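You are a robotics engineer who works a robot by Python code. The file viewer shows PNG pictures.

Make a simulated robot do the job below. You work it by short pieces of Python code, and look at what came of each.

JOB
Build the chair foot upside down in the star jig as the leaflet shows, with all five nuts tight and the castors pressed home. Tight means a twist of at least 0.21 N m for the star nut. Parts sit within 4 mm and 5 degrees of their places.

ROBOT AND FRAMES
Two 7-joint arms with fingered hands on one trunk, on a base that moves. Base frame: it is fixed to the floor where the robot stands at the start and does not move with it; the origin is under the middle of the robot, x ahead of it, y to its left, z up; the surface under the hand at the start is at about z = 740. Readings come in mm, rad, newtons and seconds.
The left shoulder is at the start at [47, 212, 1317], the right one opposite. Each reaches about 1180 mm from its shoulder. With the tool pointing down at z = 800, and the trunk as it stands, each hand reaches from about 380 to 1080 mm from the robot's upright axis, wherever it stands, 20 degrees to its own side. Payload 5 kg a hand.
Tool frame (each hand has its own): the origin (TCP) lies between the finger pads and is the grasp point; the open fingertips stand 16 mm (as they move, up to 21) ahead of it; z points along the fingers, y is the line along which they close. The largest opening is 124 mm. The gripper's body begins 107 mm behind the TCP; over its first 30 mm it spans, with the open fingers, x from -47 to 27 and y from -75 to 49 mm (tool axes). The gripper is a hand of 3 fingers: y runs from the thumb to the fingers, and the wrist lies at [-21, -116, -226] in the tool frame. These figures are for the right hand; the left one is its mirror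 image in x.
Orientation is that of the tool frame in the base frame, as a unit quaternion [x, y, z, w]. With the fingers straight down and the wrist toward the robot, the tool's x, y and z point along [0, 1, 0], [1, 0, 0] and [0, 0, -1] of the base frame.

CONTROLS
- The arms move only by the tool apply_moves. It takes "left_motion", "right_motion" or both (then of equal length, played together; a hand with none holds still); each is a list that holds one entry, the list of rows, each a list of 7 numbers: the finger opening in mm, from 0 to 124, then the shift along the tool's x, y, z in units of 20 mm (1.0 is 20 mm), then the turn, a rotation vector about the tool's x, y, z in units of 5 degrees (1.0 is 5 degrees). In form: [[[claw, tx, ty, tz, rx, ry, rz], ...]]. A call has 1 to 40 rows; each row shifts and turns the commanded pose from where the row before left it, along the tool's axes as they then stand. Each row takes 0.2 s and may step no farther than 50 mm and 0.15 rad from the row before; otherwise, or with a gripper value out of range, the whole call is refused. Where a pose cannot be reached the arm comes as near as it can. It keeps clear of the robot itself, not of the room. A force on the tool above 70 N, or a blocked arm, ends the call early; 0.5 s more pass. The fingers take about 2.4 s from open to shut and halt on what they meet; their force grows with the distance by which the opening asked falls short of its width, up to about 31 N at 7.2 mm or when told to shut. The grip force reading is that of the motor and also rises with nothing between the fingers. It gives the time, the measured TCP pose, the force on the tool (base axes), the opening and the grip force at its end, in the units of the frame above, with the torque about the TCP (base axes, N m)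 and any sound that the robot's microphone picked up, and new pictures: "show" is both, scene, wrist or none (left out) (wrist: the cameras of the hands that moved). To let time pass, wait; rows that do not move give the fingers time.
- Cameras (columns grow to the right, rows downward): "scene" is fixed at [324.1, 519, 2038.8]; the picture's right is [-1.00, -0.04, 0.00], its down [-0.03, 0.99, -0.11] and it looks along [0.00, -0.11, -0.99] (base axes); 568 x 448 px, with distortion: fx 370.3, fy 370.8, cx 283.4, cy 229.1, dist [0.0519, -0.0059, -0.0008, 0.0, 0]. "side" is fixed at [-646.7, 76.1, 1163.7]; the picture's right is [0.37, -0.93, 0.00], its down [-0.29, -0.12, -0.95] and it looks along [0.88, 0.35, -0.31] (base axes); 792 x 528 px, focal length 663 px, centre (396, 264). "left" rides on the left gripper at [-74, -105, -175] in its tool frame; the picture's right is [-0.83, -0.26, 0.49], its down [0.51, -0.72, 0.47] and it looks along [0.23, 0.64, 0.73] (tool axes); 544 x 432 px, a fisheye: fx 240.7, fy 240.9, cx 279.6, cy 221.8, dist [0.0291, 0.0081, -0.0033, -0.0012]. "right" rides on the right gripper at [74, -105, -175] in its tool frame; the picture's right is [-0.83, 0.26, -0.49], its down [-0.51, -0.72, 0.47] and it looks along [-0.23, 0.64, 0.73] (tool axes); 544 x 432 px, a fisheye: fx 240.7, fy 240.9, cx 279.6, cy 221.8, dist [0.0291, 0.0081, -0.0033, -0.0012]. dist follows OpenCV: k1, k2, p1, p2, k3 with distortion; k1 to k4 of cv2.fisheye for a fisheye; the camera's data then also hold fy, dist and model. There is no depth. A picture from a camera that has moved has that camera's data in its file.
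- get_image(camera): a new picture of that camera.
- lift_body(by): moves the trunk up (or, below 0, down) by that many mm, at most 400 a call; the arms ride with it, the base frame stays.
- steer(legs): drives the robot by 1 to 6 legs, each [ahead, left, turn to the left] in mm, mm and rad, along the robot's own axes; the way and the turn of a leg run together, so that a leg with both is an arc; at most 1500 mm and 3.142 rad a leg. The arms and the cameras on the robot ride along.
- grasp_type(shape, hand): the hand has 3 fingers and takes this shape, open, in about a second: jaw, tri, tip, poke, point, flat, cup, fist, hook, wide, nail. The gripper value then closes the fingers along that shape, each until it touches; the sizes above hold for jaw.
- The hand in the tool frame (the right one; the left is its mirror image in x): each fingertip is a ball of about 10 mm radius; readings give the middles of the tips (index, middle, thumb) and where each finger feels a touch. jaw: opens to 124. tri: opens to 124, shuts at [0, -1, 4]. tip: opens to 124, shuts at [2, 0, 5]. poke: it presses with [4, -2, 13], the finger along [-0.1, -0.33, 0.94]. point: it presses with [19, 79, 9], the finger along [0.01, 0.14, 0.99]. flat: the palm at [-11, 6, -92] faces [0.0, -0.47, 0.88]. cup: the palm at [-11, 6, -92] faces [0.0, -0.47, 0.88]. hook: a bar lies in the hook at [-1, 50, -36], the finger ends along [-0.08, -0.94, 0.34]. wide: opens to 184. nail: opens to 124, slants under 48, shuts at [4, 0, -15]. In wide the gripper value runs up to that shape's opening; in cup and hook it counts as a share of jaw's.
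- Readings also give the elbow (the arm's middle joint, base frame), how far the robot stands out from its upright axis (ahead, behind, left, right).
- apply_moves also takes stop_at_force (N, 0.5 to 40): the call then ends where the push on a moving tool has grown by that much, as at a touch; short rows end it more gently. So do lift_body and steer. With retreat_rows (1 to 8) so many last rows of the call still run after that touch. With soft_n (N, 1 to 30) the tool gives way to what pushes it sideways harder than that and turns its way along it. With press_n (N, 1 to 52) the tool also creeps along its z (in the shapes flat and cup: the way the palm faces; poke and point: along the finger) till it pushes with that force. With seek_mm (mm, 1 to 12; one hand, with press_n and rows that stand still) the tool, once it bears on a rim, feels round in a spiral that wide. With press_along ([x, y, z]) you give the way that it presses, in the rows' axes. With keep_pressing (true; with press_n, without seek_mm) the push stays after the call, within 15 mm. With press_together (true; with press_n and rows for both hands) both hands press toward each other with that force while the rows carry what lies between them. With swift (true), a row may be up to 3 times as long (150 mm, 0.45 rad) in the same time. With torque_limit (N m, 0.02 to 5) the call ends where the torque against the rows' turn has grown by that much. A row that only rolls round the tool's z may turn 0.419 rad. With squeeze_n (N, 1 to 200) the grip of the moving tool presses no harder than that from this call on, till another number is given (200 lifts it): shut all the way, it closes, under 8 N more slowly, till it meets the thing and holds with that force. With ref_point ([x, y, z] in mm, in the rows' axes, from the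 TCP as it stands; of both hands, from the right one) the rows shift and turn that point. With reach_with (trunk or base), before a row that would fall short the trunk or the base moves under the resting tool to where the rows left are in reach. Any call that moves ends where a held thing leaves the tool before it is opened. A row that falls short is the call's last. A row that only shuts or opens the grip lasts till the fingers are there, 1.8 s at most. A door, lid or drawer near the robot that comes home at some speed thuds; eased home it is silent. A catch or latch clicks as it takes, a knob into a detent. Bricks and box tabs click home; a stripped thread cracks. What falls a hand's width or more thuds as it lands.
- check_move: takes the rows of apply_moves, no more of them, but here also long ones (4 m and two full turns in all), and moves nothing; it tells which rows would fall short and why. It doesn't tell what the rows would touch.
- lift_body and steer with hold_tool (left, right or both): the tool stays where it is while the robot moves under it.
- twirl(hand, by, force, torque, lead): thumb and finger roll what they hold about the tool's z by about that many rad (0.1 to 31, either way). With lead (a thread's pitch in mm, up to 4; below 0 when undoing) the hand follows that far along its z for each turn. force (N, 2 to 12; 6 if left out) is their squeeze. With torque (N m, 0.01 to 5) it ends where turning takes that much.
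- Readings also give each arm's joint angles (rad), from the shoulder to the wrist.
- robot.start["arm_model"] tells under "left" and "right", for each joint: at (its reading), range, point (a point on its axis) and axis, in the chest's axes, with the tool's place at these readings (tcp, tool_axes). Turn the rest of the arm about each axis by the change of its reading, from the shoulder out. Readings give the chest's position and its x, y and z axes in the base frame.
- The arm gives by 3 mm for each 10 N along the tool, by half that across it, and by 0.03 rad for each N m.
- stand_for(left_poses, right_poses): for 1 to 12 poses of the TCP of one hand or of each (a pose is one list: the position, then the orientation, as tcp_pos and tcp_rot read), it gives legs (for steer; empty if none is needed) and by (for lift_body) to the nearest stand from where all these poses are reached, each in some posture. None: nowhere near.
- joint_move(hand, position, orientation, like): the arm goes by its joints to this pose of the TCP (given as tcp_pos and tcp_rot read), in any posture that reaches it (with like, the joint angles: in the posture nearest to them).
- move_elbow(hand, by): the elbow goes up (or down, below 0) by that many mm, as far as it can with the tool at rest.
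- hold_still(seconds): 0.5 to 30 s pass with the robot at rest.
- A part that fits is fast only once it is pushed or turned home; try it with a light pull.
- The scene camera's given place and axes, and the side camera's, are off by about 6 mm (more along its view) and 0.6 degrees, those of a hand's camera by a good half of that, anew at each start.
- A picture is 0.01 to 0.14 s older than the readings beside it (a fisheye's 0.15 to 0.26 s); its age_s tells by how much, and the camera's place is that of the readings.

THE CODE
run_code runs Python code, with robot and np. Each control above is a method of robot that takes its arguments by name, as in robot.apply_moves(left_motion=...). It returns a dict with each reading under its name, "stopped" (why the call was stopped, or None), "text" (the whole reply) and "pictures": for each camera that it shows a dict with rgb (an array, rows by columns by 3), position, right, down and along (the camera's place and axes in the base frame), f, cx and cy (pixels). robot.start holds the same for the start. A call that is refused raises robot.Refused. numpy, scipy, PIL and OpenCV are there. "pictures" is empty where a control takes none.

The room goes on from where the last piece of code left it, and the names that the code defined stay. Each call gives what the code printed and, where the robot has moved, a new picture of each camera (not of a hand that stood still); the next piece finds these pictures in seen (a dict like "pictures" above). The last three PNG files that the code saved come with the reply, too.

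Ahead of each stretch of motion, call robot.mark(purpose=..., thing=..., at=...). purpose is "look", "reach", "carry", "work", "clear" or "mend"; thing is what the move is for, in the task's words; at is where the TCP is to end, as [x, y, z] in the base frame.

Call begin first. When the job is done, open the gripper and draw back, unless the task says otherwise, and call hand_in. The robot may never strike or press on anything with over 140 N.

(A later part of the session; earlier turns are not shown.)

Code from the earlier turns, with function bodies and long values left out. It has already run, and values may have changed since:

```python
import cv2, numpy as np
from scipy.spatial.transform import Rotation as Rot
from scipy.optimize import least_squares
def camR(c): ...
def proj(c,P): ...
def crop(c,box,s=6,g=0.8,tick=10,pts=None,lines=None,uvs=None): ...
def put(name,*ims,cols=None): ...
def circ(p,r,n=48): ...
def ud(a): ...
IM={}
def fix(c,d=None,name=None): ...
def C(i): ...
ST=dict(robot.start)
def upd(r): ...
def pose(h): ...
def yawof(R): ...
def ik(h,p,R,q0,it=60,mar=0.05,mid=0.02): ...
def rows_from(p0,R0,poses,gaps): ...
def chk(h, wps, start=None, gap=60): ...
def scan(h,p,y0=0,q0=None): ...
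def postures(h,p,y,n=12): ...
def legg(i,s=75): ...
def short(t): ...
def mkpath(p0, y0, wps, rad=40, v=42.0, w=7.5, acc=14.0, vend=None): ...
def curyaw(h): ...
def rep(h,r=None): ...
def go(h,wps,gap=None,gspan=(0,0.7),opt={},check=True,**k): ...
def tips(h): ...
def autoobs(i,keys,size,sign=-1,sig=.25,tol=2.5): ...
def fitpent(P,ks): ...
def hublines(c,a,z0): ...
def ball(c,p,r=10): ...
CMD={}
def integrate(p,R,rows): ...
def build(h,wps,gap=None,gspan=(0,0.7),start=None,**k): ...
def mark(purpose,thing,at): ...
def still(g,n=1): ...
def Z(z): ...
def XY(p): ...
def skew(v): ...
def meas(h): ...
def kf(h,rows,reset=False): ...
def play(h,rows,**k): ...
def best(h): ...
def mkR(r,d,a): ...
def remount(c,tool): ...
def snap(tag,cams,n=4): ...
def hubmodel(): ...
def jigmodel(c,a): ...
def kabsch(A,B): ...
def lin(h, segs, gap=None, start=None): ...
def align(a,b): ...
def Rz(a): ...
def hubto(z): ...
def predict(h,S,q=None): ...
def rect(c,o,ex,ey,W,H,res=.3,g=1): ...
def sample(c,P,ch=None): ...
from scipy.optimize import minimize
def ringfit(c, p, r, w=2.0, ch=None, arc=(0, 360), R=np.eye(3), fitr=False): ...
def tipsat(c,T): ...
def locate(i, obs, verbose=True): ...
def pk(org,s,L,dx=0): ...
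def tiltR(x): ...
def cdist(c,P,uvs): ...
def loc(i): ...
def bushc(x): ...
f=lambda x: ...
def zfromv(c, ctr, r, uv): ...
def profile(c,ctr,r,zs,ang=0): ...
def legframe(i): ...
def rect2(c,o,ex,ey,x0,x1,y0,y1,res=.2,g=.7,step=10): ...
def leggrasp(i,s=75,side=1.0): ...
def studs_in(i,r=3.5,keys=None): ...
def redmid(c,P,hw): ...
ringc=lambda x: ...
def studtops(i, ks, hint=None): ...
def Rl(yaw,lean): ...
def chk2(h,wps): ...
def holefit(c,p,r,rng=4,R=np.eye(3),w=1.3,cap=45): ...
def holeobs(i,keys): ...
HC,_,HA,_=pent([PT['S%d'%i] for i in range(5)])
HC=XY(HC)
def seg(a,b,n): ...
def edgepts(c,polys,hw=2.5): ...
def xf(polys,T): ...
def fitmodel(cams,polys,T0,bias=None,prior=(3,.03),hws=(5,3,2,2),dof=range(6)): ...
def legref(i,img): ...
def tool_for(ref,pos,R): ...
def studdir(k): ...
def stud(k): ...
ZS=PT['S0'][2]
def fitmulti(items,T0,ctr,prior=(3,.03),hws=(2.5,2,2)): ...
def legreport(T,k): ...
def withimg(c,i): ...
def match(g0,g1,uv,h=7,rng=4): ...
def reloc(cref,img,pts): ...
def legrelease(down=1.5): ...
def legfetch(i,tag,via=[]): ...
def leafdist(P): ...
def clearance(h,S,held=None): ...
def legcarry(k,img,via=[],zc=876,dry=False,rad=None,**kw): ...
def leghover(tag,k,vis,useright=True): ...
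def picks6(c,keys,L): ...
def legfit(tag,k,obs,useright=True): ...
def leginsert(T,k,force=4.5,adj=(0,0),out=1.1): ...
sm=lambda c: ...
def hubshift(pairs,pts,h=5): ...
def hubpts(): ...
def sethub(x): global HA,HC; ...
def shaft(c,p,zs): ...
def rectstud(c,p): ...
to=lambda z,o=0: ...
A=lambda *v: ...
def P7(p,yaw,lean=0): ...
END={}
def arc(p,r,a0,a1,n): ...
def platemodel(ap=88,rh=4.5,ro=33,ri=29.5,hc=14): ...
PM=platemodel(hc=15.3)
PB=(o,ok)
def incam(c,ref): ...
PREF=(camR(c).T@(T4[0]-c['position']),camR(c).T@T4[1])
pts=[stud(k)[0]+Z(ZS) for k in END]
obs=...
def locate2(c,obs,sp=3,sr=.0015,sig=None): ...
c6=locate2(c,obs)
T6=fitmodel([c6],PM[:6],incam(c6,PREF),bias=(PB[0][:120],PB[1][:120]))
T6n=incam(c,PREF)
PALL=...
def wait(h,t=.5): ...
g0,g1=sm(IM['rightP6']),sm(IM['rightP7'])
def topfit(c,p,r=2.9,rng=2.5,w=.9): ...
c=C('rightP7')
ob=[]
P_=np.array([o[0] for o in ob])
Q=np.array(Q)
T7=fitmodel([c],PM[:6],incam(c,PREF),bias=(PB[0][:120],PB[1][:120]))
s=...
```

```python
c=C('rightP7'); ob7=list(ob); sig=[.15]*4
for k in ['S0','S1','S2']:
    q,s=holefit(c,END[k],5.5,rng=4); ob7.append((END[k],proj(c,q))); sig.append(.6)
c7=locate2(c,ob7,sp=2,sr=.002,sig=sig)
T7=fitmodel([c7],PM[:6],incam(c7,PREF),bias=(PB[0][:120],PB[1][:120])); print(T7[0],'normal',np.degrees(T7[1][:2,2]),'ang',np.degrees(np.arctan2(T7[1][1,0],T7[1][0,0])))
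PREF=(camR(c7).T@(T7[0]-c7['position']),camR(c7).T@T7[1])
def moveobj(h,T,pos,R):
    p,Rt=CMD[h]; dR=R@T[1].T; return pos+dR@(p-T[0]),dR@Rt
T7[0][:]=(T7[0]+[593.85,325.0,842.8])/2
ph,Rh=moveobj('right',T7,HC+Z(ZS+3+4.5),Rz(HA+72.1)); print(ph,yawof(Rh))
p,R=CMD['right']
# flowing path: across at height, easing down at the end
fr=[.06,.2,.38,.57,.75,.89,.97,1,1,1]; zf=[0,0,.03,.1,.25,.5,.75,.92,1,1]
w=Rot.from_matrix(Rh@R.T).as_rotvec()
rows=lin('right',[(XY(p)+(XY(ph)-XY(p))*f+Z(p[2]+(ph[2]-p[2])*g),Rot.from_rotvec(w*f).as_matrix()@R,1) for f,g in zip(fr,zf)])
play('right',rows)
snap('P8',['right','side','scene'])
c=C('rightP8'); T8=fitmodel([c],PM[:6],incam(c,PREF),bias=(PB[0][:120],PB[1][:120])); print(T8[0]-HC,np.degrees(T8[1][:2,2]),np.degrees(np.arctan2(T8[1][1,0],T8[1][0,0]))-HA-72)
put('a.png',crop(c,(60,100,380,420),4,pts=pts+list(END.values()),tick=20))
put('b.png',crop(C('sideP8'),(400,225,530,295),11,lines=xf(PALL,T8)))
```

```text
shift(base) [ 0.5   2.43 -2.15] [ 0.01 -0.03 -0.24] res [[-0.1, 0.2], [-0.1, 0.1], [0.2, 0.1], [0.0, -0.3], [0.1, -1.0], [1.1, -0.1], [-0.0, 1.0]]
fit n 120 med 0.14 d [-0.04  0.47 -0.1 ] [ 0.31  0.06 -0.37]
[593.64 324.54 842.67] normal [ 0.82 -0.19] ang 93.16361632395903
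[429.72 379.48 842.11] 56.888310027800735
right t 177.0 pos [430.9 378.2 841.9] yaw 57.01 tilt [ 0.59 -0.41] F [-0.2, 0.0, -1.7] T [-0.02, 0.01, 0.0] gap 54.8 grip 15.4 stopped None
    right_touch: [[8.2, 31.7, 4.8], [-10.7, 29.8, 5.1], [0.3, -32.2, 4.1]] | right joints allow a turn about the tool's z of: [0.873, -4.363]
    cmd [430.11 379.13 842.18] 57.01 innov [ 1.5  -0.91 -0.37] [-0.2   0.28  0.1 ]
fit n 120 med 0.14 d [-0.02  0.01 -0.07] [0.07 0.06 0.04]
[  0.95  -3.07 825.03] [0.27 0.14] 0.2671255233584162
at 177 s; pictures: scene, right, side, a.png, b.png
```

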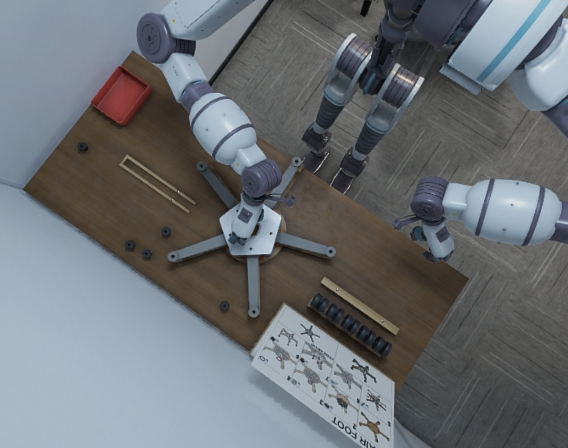

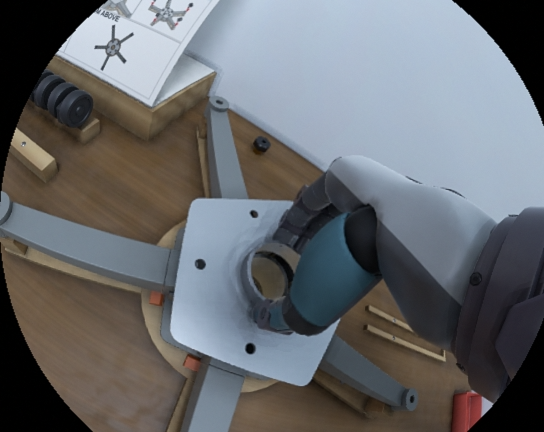

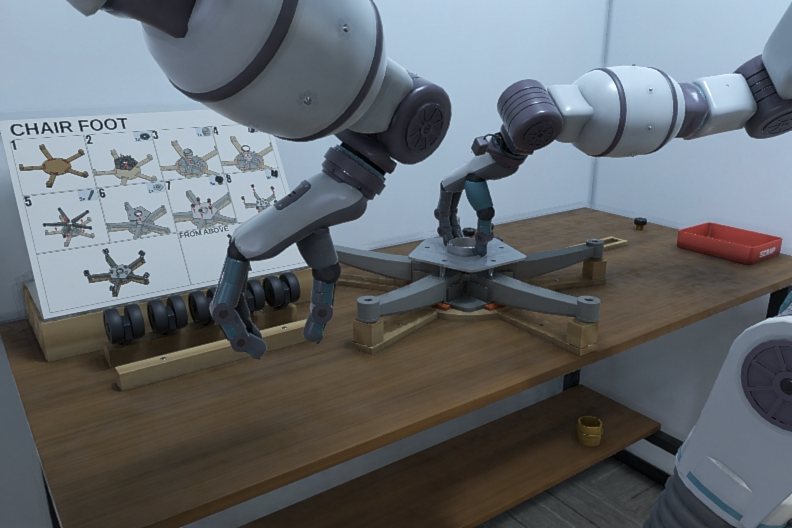

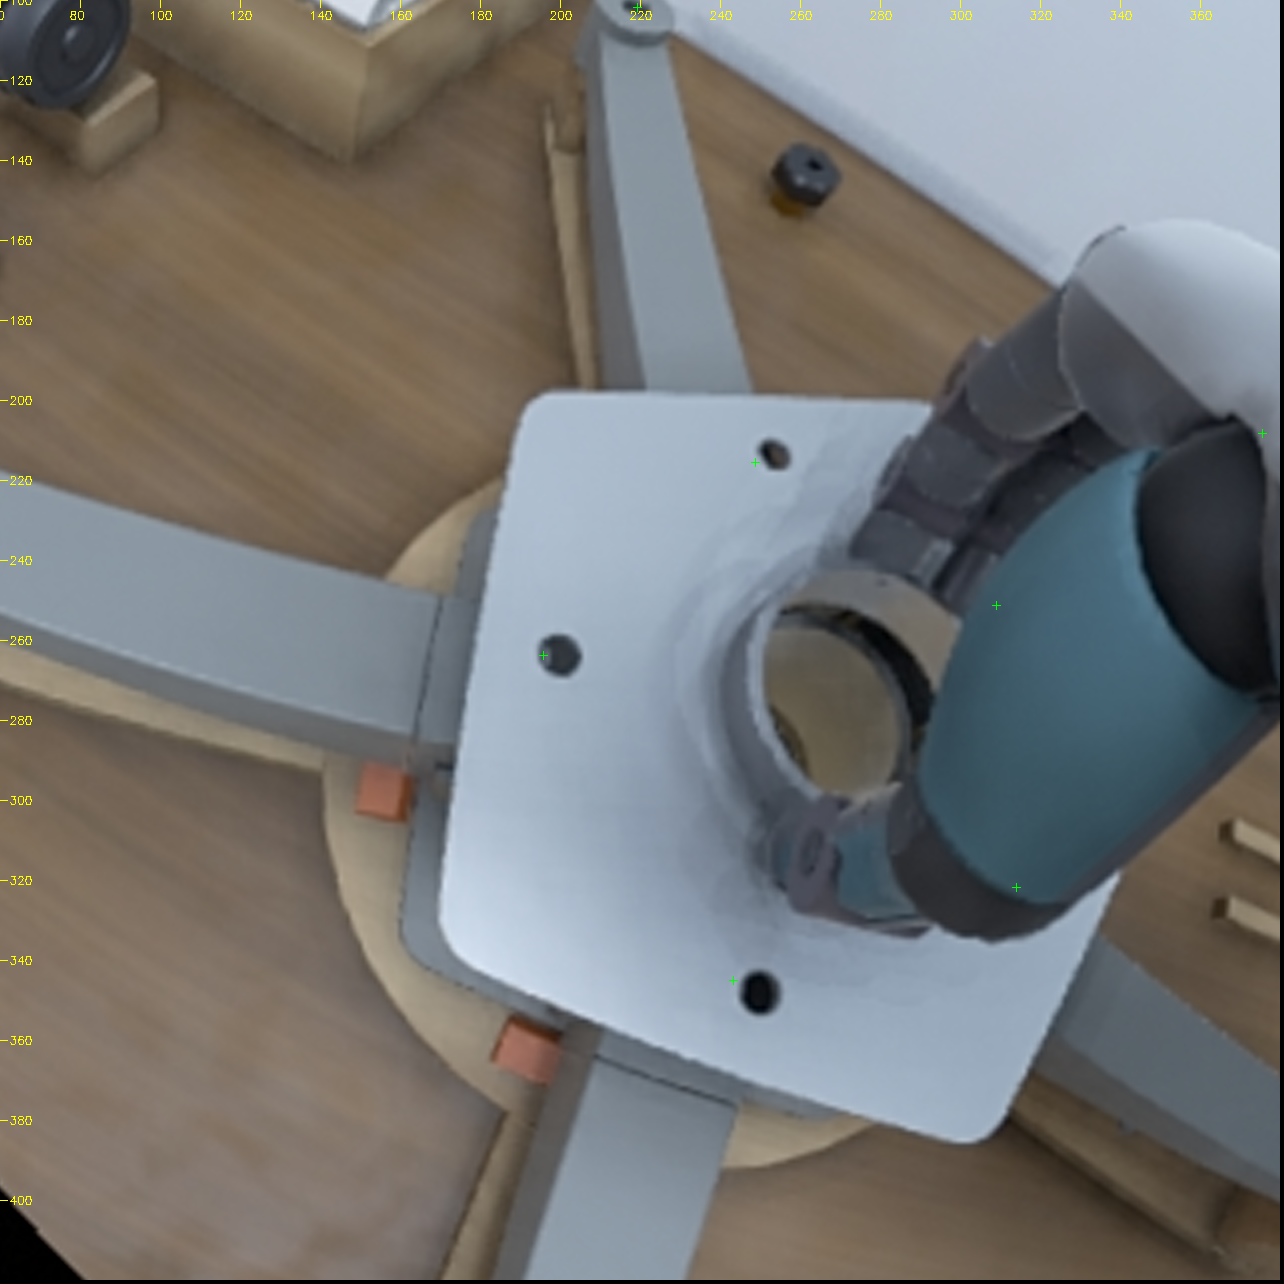

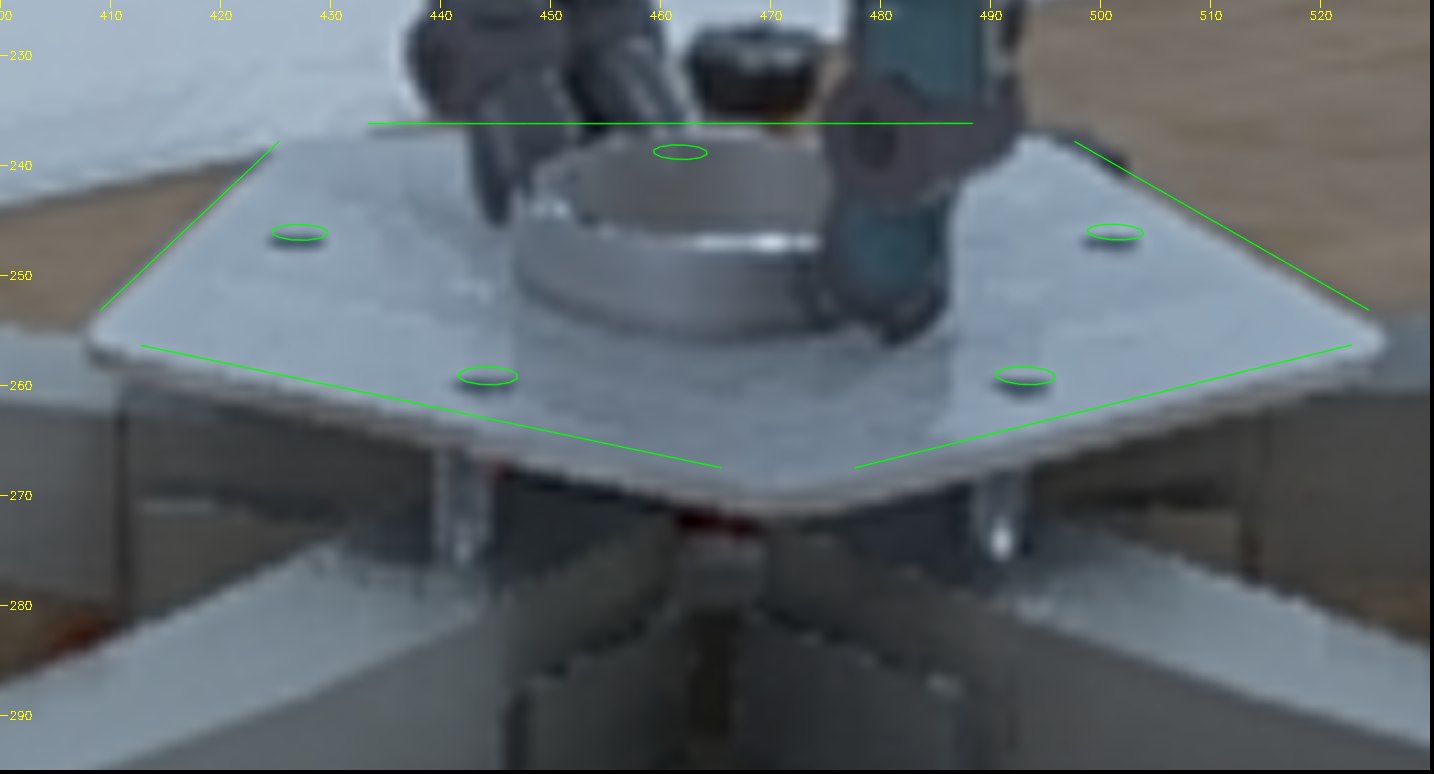

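```python
def hdir(c,p):
    d=XY(p-c['position']); d/=np.linalg.norm(d); return d,np.array([-d[1],d[0],0])
def platecheck(tag,T):
    for cn in ['scene','side']:
        cc=C(cn+tag)
        for k,a in zip(['S0','S4','S3','S2','S1'],range(0,360,72)):
            p=T[0]+T[1]@(70*ud(a)); q,s=holefit(cc,p,4.6,rng=3,w=2.2)
            if s>5:
                d,n=hdir(cc,p); e=q-stud(k)[0]; print(cn,k,'hole-stud',e[:2],'lateral(left+) %.2f'%(e@n),'along-model %.2f'%((q-p)@d),round(s,1))
platecheck('P8',T8)
cs=C('sideT')
for k in ['S0','S4','S3','S2']: print(k,end=' '); shaft(cs,stud(k)[0],np.arange(802,813,1.))
# hand camera: relocate on leg features, using picture P7 as the reference
c=C('rightP8'); ob8=[]
for k in ['S0','S2']:
    q,s=holefit(c,END[k],5.5,rng=5); q7,s7=holefit(c7,END[k],5.5,rng=5); print(k,q-END[k],q7-END[k])
LE=[]
for k,ss in (('S4',(1,-1)),('S3',(1,-1)),('S0',())):
    sp,a=stud(k)
    if ss: LE.append(np.array([sp+ud(a)*28+ud(a+90)*t+Z(796) for t in np.linspace(-14,14,12)]))
put('a.png',crop(c,(140,230,280,400),6,lines=LE),crop(c7,(0,190,140,360),6,lines=LE))
```

```text
scene S0 hole-stud [ 2.44 -2.21] lateral(left+) -0.51 along-model 1.04 9.0
scene S4 hole-stud [ 2.36 -2.57] lateral(left+) 1.40 along-model -0.28 10.0
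scene S3 hole-stud [ 1.85 -1.07] lateral(left+) 1.37 along-model -1.83 8.0
scene S2 hole-stud [ 3.88 -1.78] lateral(left+) 1.91 along-model 0.84 8.2
scene S1 hole-stud [ 3.51 -1.84] lateral(left+) 0.36 along-model 1.76 8.1
side S0 hole-stud [-5.06 -4.33] lateral(left+) -2.43 along-model -5.77 7.3
side S4 hole-stud [-5.   -3.77] lateral(left+) -2.08 along-model -5.71 6.5
side S3 hole-stud [-5.1  -4.21] lateral(left+) -2.93 along-model -6.38 7.4
side S2 hole-stud [-5.44 -3.5 ] lateral(left+) -2.23 along-model -6.61 7.2
S0 shaft edges -2.25 2.25 mid 0.0 n [-0.33  0.94  0.  ]
S4 shaft edges -2.25 2.25 mid 0.0 n [-0.31  0.95  0.  ]
S3 shaft edges -2.25 2.25 mid 0.0 n [-0.23  0.97  0.  ]
S2 shaft edges -2.5 2.25 mid -0.125 n [-0.22  0.98  0.  ]
S0 [-0.61 -0.43  0.  ] [ 0.55 -3.25  0.  ]
S2 [ 1.84 -2.02  0.  ] [0.29 1.08 0.  ]
at 177 s; pictures: a.png
```

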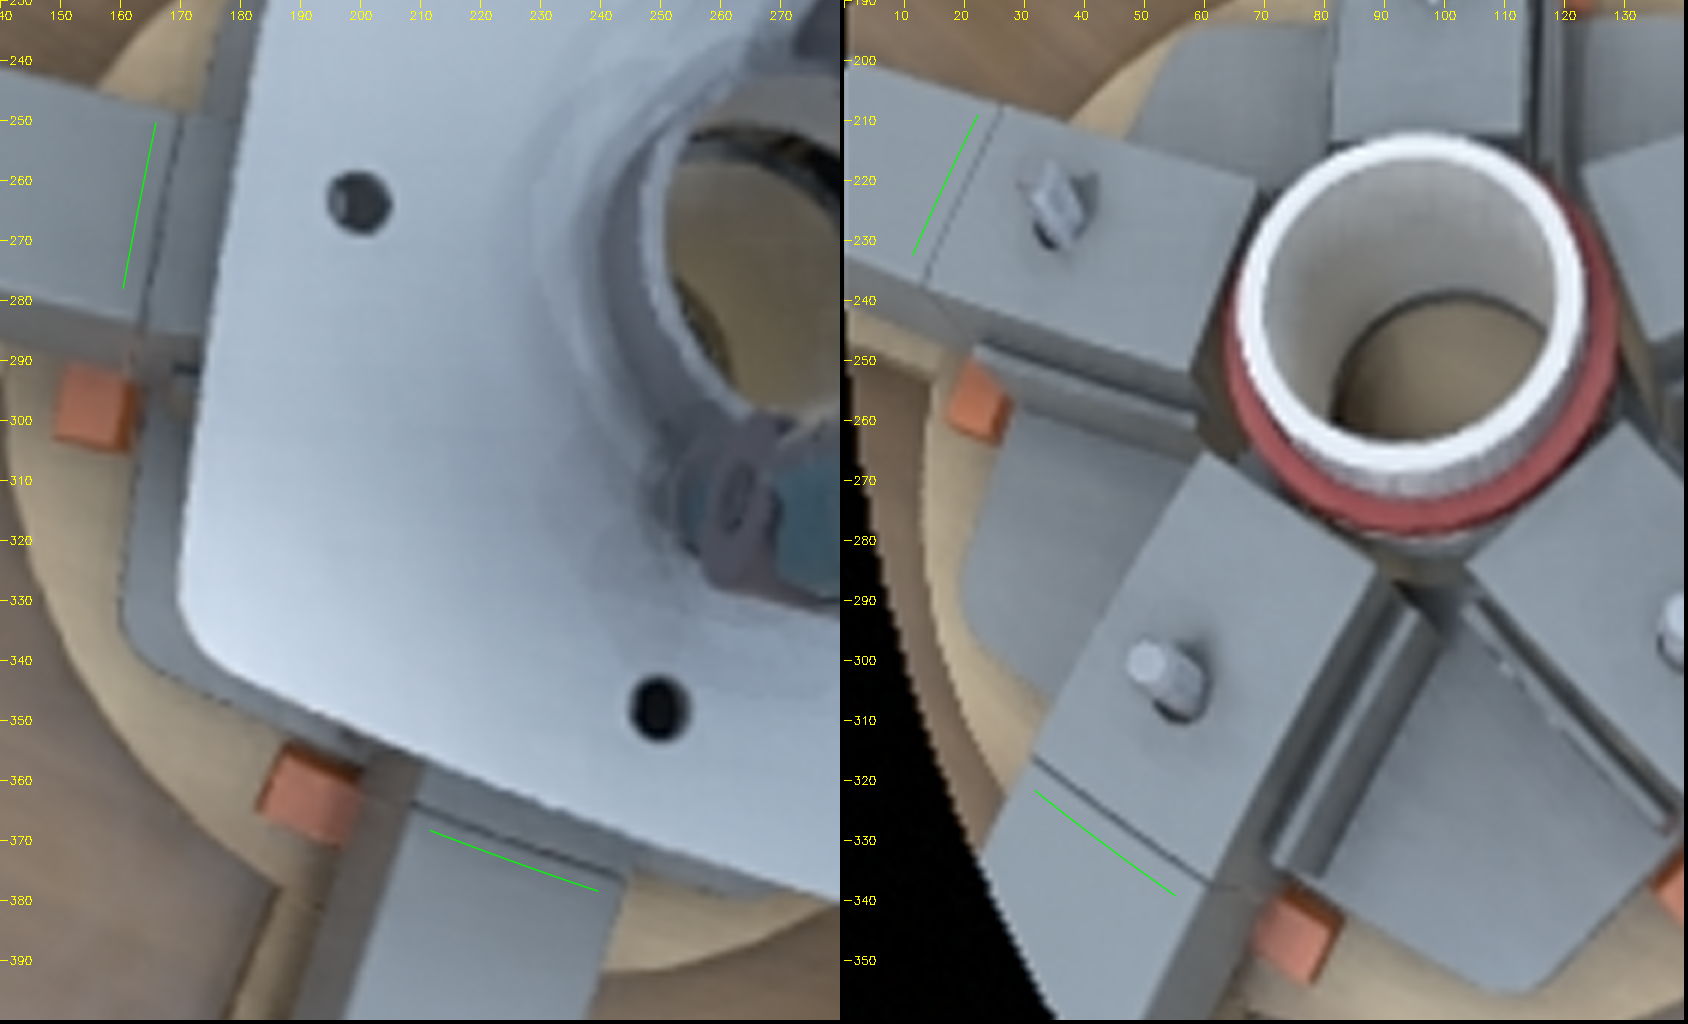

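```python
def lineoff(c,P,n,rng=6,ridge=True):
    o=np.arange(-rng,rng+.01,.1); v=np.array([sample(c,P+t*n).mean() for t in o])
    if ridge: s=v[15:-15]-.5*(v[:-30]+v[30:]); return o[15:-15][s.argmin()]
    s=np.abs(v[10:]-v[:-10]); return o[5:-5][s.argmax()]
c=C('rightP8'); A_=[];b_=[]
for k in ['S4','S3']:
    sp,a=stud(k); d=ud(a); n=ud(a+90)
    P=np.array([sp+d*24+n*t+Z(796) for t in np.linspace(-12,12,14)]); o7,o8=lineoff(c7,P,d),lineoff(c,P,d); print(k,'seam',o7,o8); A_.append(d[:2]); b_.append(o8-o7)
    for sg in (1,-1):
        P=np.array([sp+d*t+n*18*sg+Z(796) for t in np.linspace(25,33,10)]); o7,o8=lineoff(c7,P,n,4,False),lineoff(c,P,n,4,False); print(k,'edge',sg,o7,o8); A_.append(n[:2]); b_.append(o8-o7)
# unknown: camera error (x,y) and z
A2=[]
for (k,ai) in zip(['S4']*3+['S3']*3,A_):
    sp,a=stud(k); P=sp+ud(a)*26+Z(796); r=P-c['position']; A2.append([ai[0],ai[1],(r[:2]@ai)/(-r[2])])
A2=np.array(A2); b_=np.array(b_)
for dz in (0,-1,-1.8,-2.5):
    x=np.linalg.lstsq(A2[:,:2],-b_-A2[:,2]*dz,rcond=None)[0]; print(dz,x,'res',A2@[*x,dz]+b_,'plate-hub',(T8[0]-HC)[:2]+x)
```

```text
S4 seam -0.4000000000000199 0.19999999999997797
S4 edge 1 0.4000000000000039 0.8000000000000043
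S4 edge -1 1.0000000000000044 2.4000000000000057
S3 seam -0.2000000000000206 1.1999999999999744
S3 edge 1 -0.2999999999999967 0.4000000000000039
S3 edge -1 0.7000000000000046 0.8000000000000043
0 [0.48 1.02] res [ 0.39 -0.71  0.29  0.28  0.55 -0.05] plate-hub [ 1.42 -2.04]
-1 [0.77 1.16] res [ 0.17 -0.56  0.44  0.06  0.4  -0.2 ] plate-hub [ 1.72 -1.91]
-1.8 [1.01 1.26] res [-0.01 -0.44  0.56 -0.12  0.28 -0.32] plate-hub [ 1.95 -1.81]
-2.5 [1.22 1.35] res [-0.16 -0.33  0.67 -0.28  0.17 -0.43] plate-hub [ 2.16 -1.72]
at 177 s; pictures: none, as the robot has not moved
```

```python
p,R=CMD['right']; q=p+[-2.0,2.0,0]
mark('carry','plate',q-Z(24))
z0=meas('right')[0][2]
rows=lin('right',[(q-Z(1.5),R,1),(q-Z(3.5),R,1),(q-Z(13),R,4),(q-Z(27),R,5)])
play('right',rows,stop_at_force=5)
print('went down',z0-meas('right')[0][2])
```

```text
right t 178.4 pos [428.4 380.3 838.1] yaw 56.90 tilt [ 0.99 -0.29] F [-0.1, -0.6, -2.5] T [0.05, -0.02, 0.02] gap 54.6 grip 14.3 stopped stopped in row 5 (right hand): the force on the tool changed by as much as was asked; the commanded pose now lies on the row's line, as far along as the tool got
    right_touch: [[7.6, 31.1, 5.2], [-11.0, 30.0, 5.1], [0.4, -32.4, 4.4]] | right joints allow a turn about the tool's z of: [0.873, -4.363] | stopped in row 5 (right hand): the force on the tool changed by as much as was asked; the commanded pose now lies on the row's line, as far along as the tool got
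    cmd [428.82 380.76 838.62] 56.90 innov [ 0.7  -0.37 23.44] [-0.12 -0.17 -0.  ]
went down 3.8688390362078735
at 178 s; pictures: scene, right, side
```

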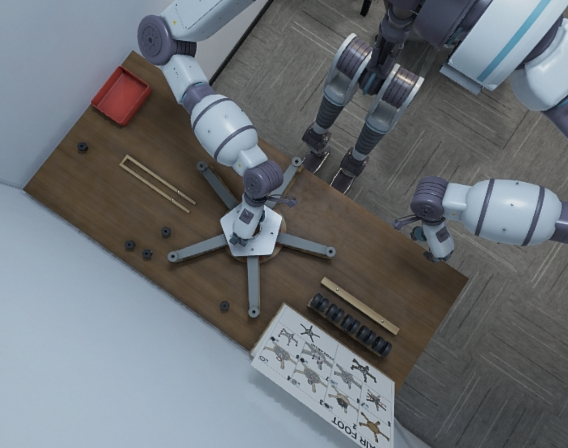

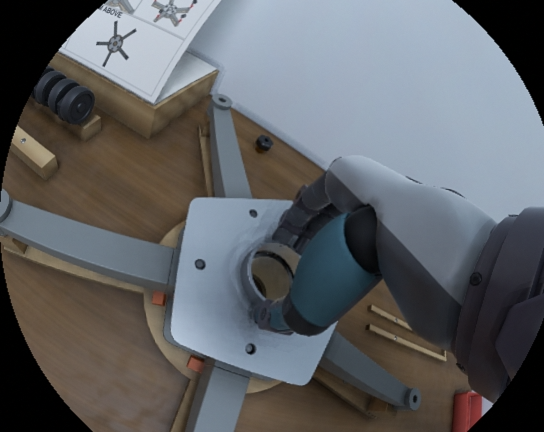

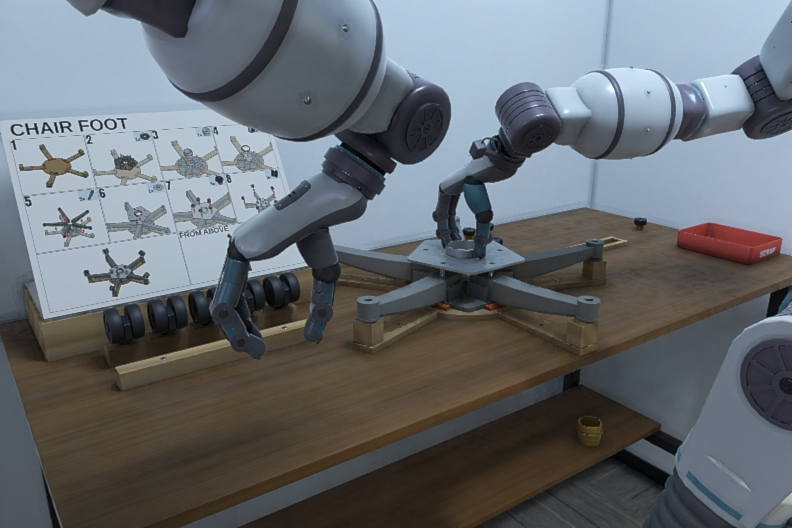

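```python
wait('right')
snap('P9',['right','side','scene'],n=8)
c=C('rightP9'); T9=fitmodel([c],PM[:6],incam(c,PREF),bias=(PB[0][:120],PB[1][:120])); print(T9[0]-HC,np.degrees(T9[1][:2,2]),np.degrees(np.arctan2(T9[1][1,0],T9[1][0,0]))-HA-72)
def holeview(c,T,dz=-3.3):
    ims=[]
    for a in (0,72,144):
        p=T[0]+T[1]@(70*ud(a)); u,v=np.round(proj(c,p))
        ims.append(crop(c,(u-9,v-9,u+9,v+9),24,g=.6,lines=[circ(p,4.6),circ(p+Z(dz),2.9),np.array([p+Z(dz),p+Z(dz)+[2,0,0]])]))
    for a in (0,72,144):
        p=T[0]+T[1]@(70*ud(a)); u,v=np.round(proj(c,p)); ims.append(crop(c,(u-9,v-9,u+9,v+9),24,g=.6))
    return ims
put('a.png',*holeview(c,T9),cols=3)
platecheck('P9',(T9[0]+[.8,1,-1.8],T9[1]))
put('b.png',crop(C('sideP9'),(400,225,530,295),11))
```

```text
wait: pose [429.5 379.8 836.7] meas [429.11 380.   837.1 ] cmd [429.01 380.33 838.27] F [-0.1, 0.3, -2.65]
fit n 120 med 0.13 d [-0.47 -0.61  0.34] [0.6  0.65 0.81]
[ -0.96  -2.32 820.22] [ 0.54 -0.38] 1.0285244793283397
scene S0 hole-stud [-2.28 -1.16] lateral(left+) -2.21 along-model -0.86 7.4
scene S4 hole-stud [-0.6  -3.62] lateral(left+) -1.71 along-model 0.97 8.7
scene S3 hole-stud [-1.36  1.09] lateral(left+) -0.90 along-model -3.67 8.0
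scene S2 hole-stud [ 1.64 -0.97] lateral(left+) 0.67 along-model 0.89 6.2
side S0 hole-stud [0.8  0.35] lateral(left+) 0.06 along-model 2.67 7.2
side S4 hole-stud [ 0.69 -0.64] lateral(left+) -0.82 along-model 1.67 6.8
side S3 hole-stud [ 1.91 -1.1 ] lateral(left+) -1.51 along-model 1.18 7.2
side S2 hole-stud [1.69 0.43] lateral(left+) 0.05 along-model 1.08 6.9
at 179 s; pictures: scene, side, a.png, b.png
```

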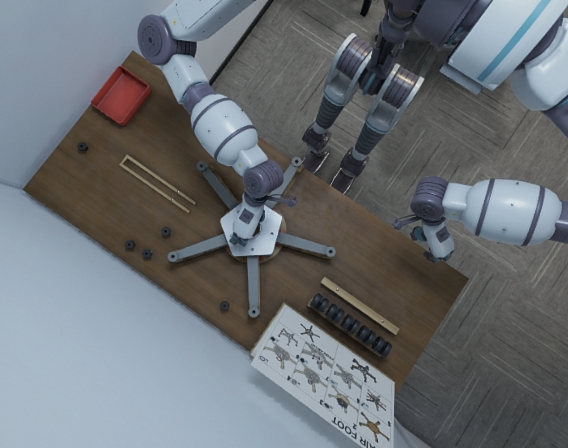

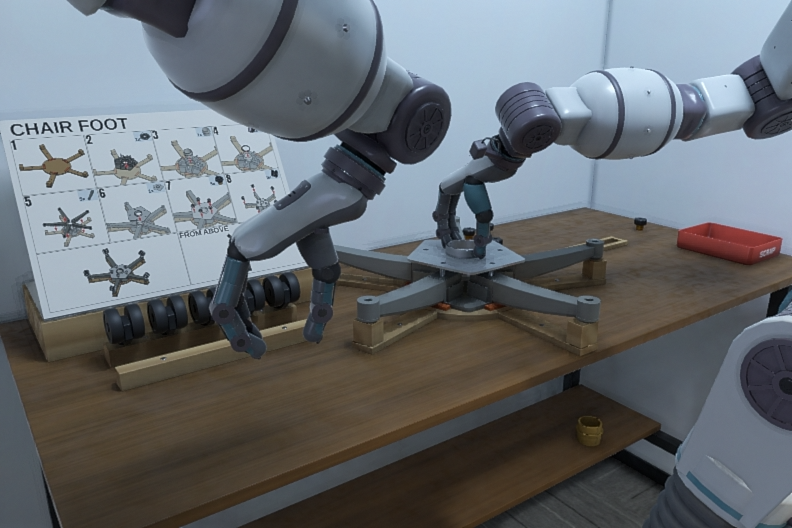

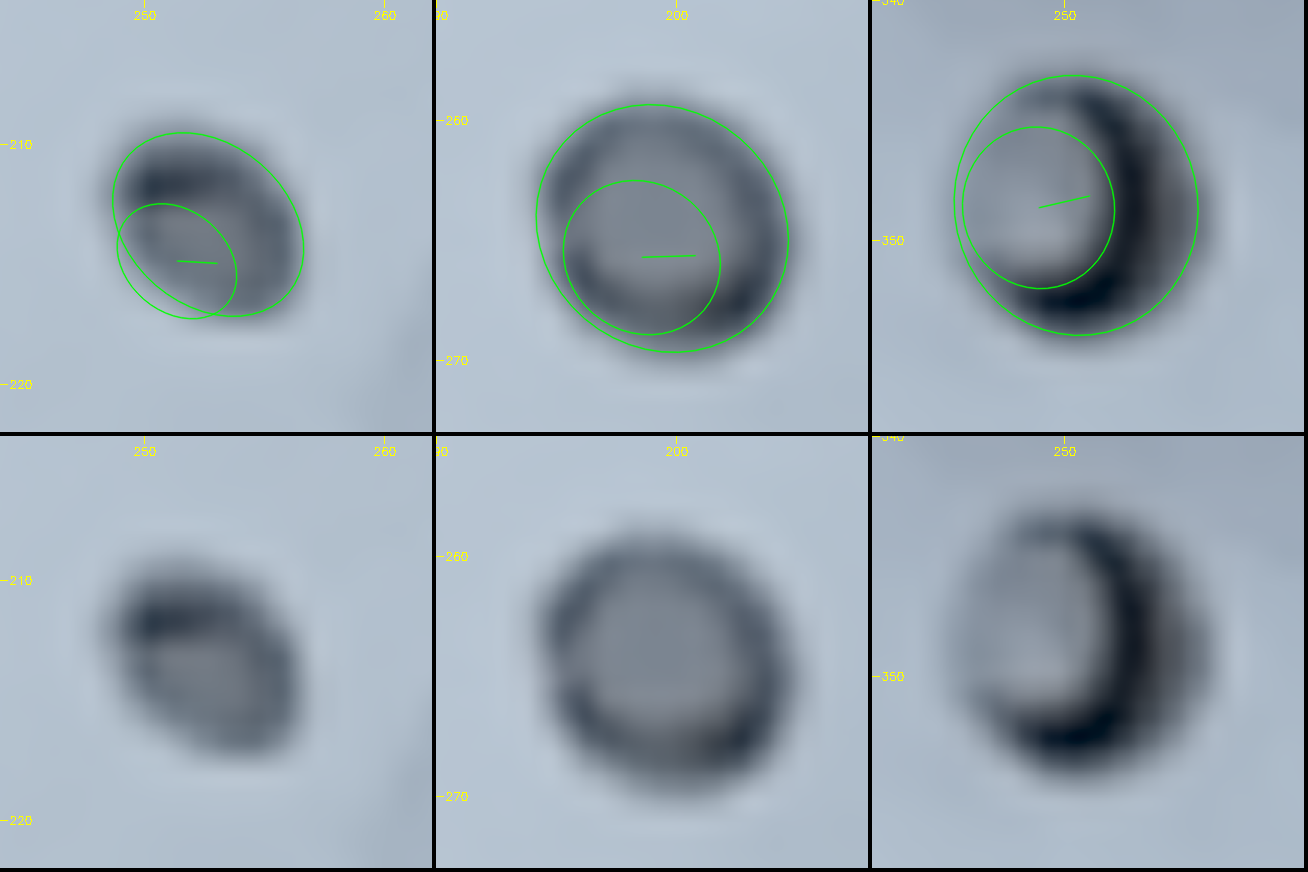

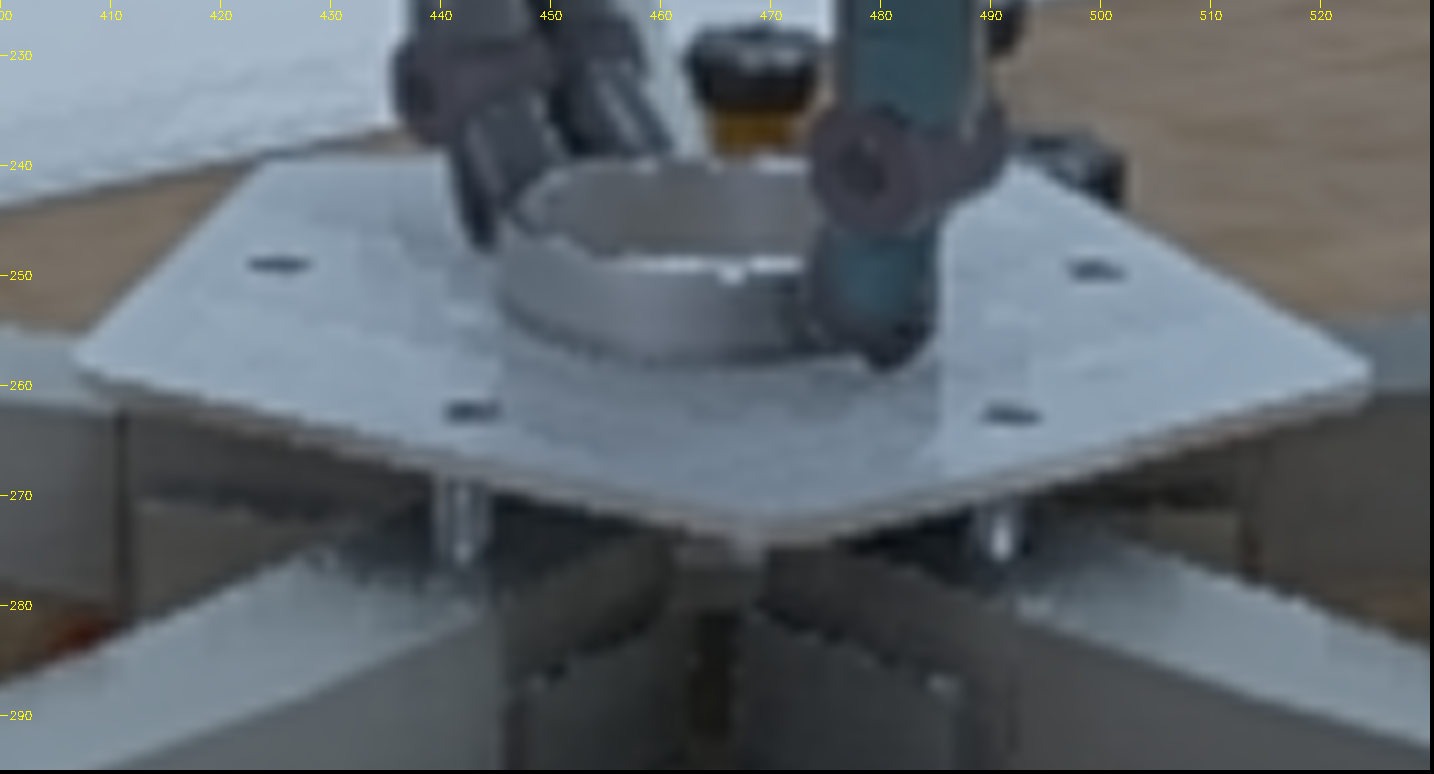

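```python
p,R=CMD['right']
lev=align(T9[1][:,2],np.array([0,0,1.])); lev=Rot.from_rotvec(Rot.from_matrix(lev).as_rotvec()*.6).as_matrix()
q,Rq=moveobj('right',T9,T9[0]+[.35,.5,0],Rz(-.85)@lev@T9[1]); print(q-p)
z0=meas('right')[0][2]
rows=lin('right',[(q+Z(1.0),Rq,1),(q+Z(.5),Rq,1),(q-Z(4),Rq,3),(q-Z(22),Rq,6)])
play('right',rows,stop_at_force=5)
print('went down',z0-meas('right')[0][2])
```

```text
[ 0.27  0.58 -0.01]
right t 181.8 pos [429.9 382.  820.6] yaw 56.40 tilt [ 0.99 -0.3 ] F [-0.3, 0.1, -2.2] T [-0.03, 0.03, 0.03] gap 55.3 grip 14.9 stopped stopped in row 11 (right hand): the force on the tool changed by as much as was asked; the commanded pose now lies on the row's line, as far along as the tool got
    right_touch: [[7.6, 29.9, 4.9], [-10.9, 29.9, 4.1], [1.5, -31.8, 2.5]] | right joints allow a turn about the tool's z of: [0.873, -4.363] | stopped in row 11 (right hand): the force on the tool changed by as much as was asked; the commanded pose now lies on the row's line, as far along as the tool got
    cmd [430.25 381.98 821.01] 56.40 innov [0.97 1.08 4.76] [0.2  0.27 0.32]
went down 16.742440351390314
at 182 s; pictures: scene, right, side
```

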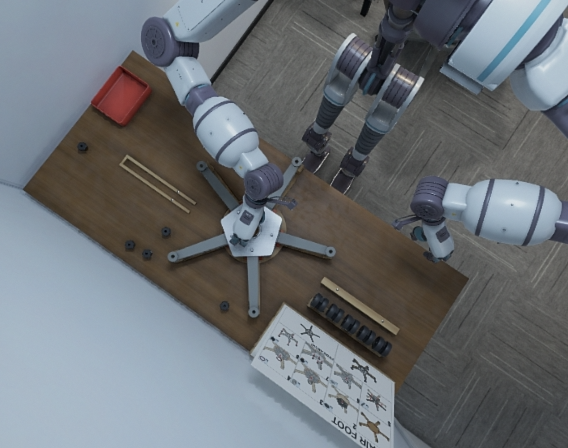

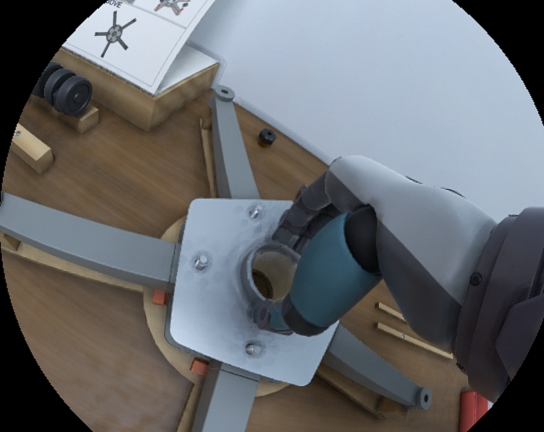

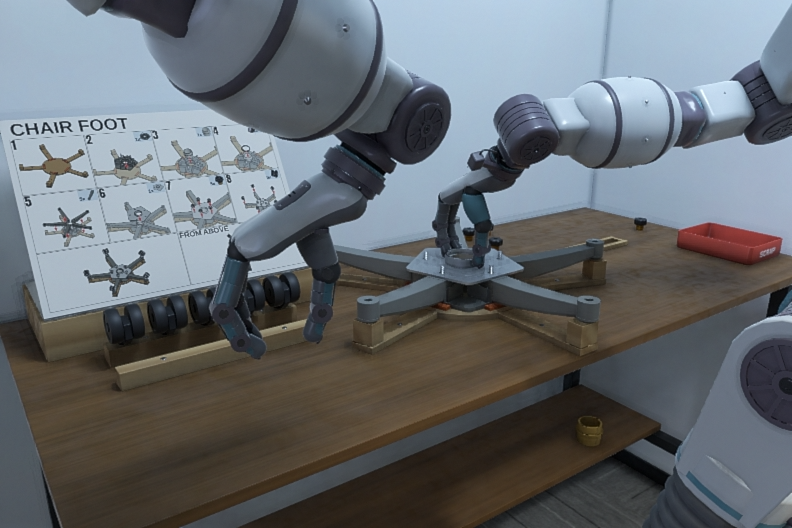

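```python
p,R=CMD['right']; mark('clear','plate',p+Z(40))
play('right',lin('right',[(p-Z(1.5),R,1)])+still(67,1)+lin('right',[(p+Z(8),R,1),(p+Z(30),R,1),(p+Z(42),R,1),(p+Z(42),R,1)],gap=67,start=(p-Z(1.5),R)))
snap('PA',['right','side','scene'],n=6)
c=C('rightPA'); TA=fitmodel([c],PM[:6],(HC+Z(800.5),Rz(HA+72)),bias=(PB[0][:120],PB[1][:120])); print(TA[0]-HC,np.degrees(TA[1][:2,2]),np.degrees(np.arctan2(TA[1][1,0],TA[1][0,0]))-HA-72)
put('a.png',crop(c,(130,170,370,420),5,pts=pts))
put('b.png',crop(C('sidePA'),(395,230,535,310),11,lines=xf(PALL,(HC+Z(799.5),Rz(HA+72)))))
```

```text
right t 183.9 pos [430.2 379.5 863.2] yaw 56.40 tilt [ 0.91 -0.16] F [0.5, -1.0, -0.3] T [0.05, -0.03, -0.01] gap 67.7 grip 0.0 stopped None
    right joints allow a turn about the tool's z of: [0.698, -4.363]
    cmd [429.93 380.57 862.94] 56.40 innov [-0.58 -2.4  -0.12] [0.15 0.13 0.07]
fit n 113 med 0.25 d [-0.32 -0.96  5.1 ] [0.26 0.62 0.26]
[ -0.28  -0.76 805.09] [ 0.62 -0.26] 0.2624278267882971
at 184 s; pictures: scene, right, side, a.png, b.png
```

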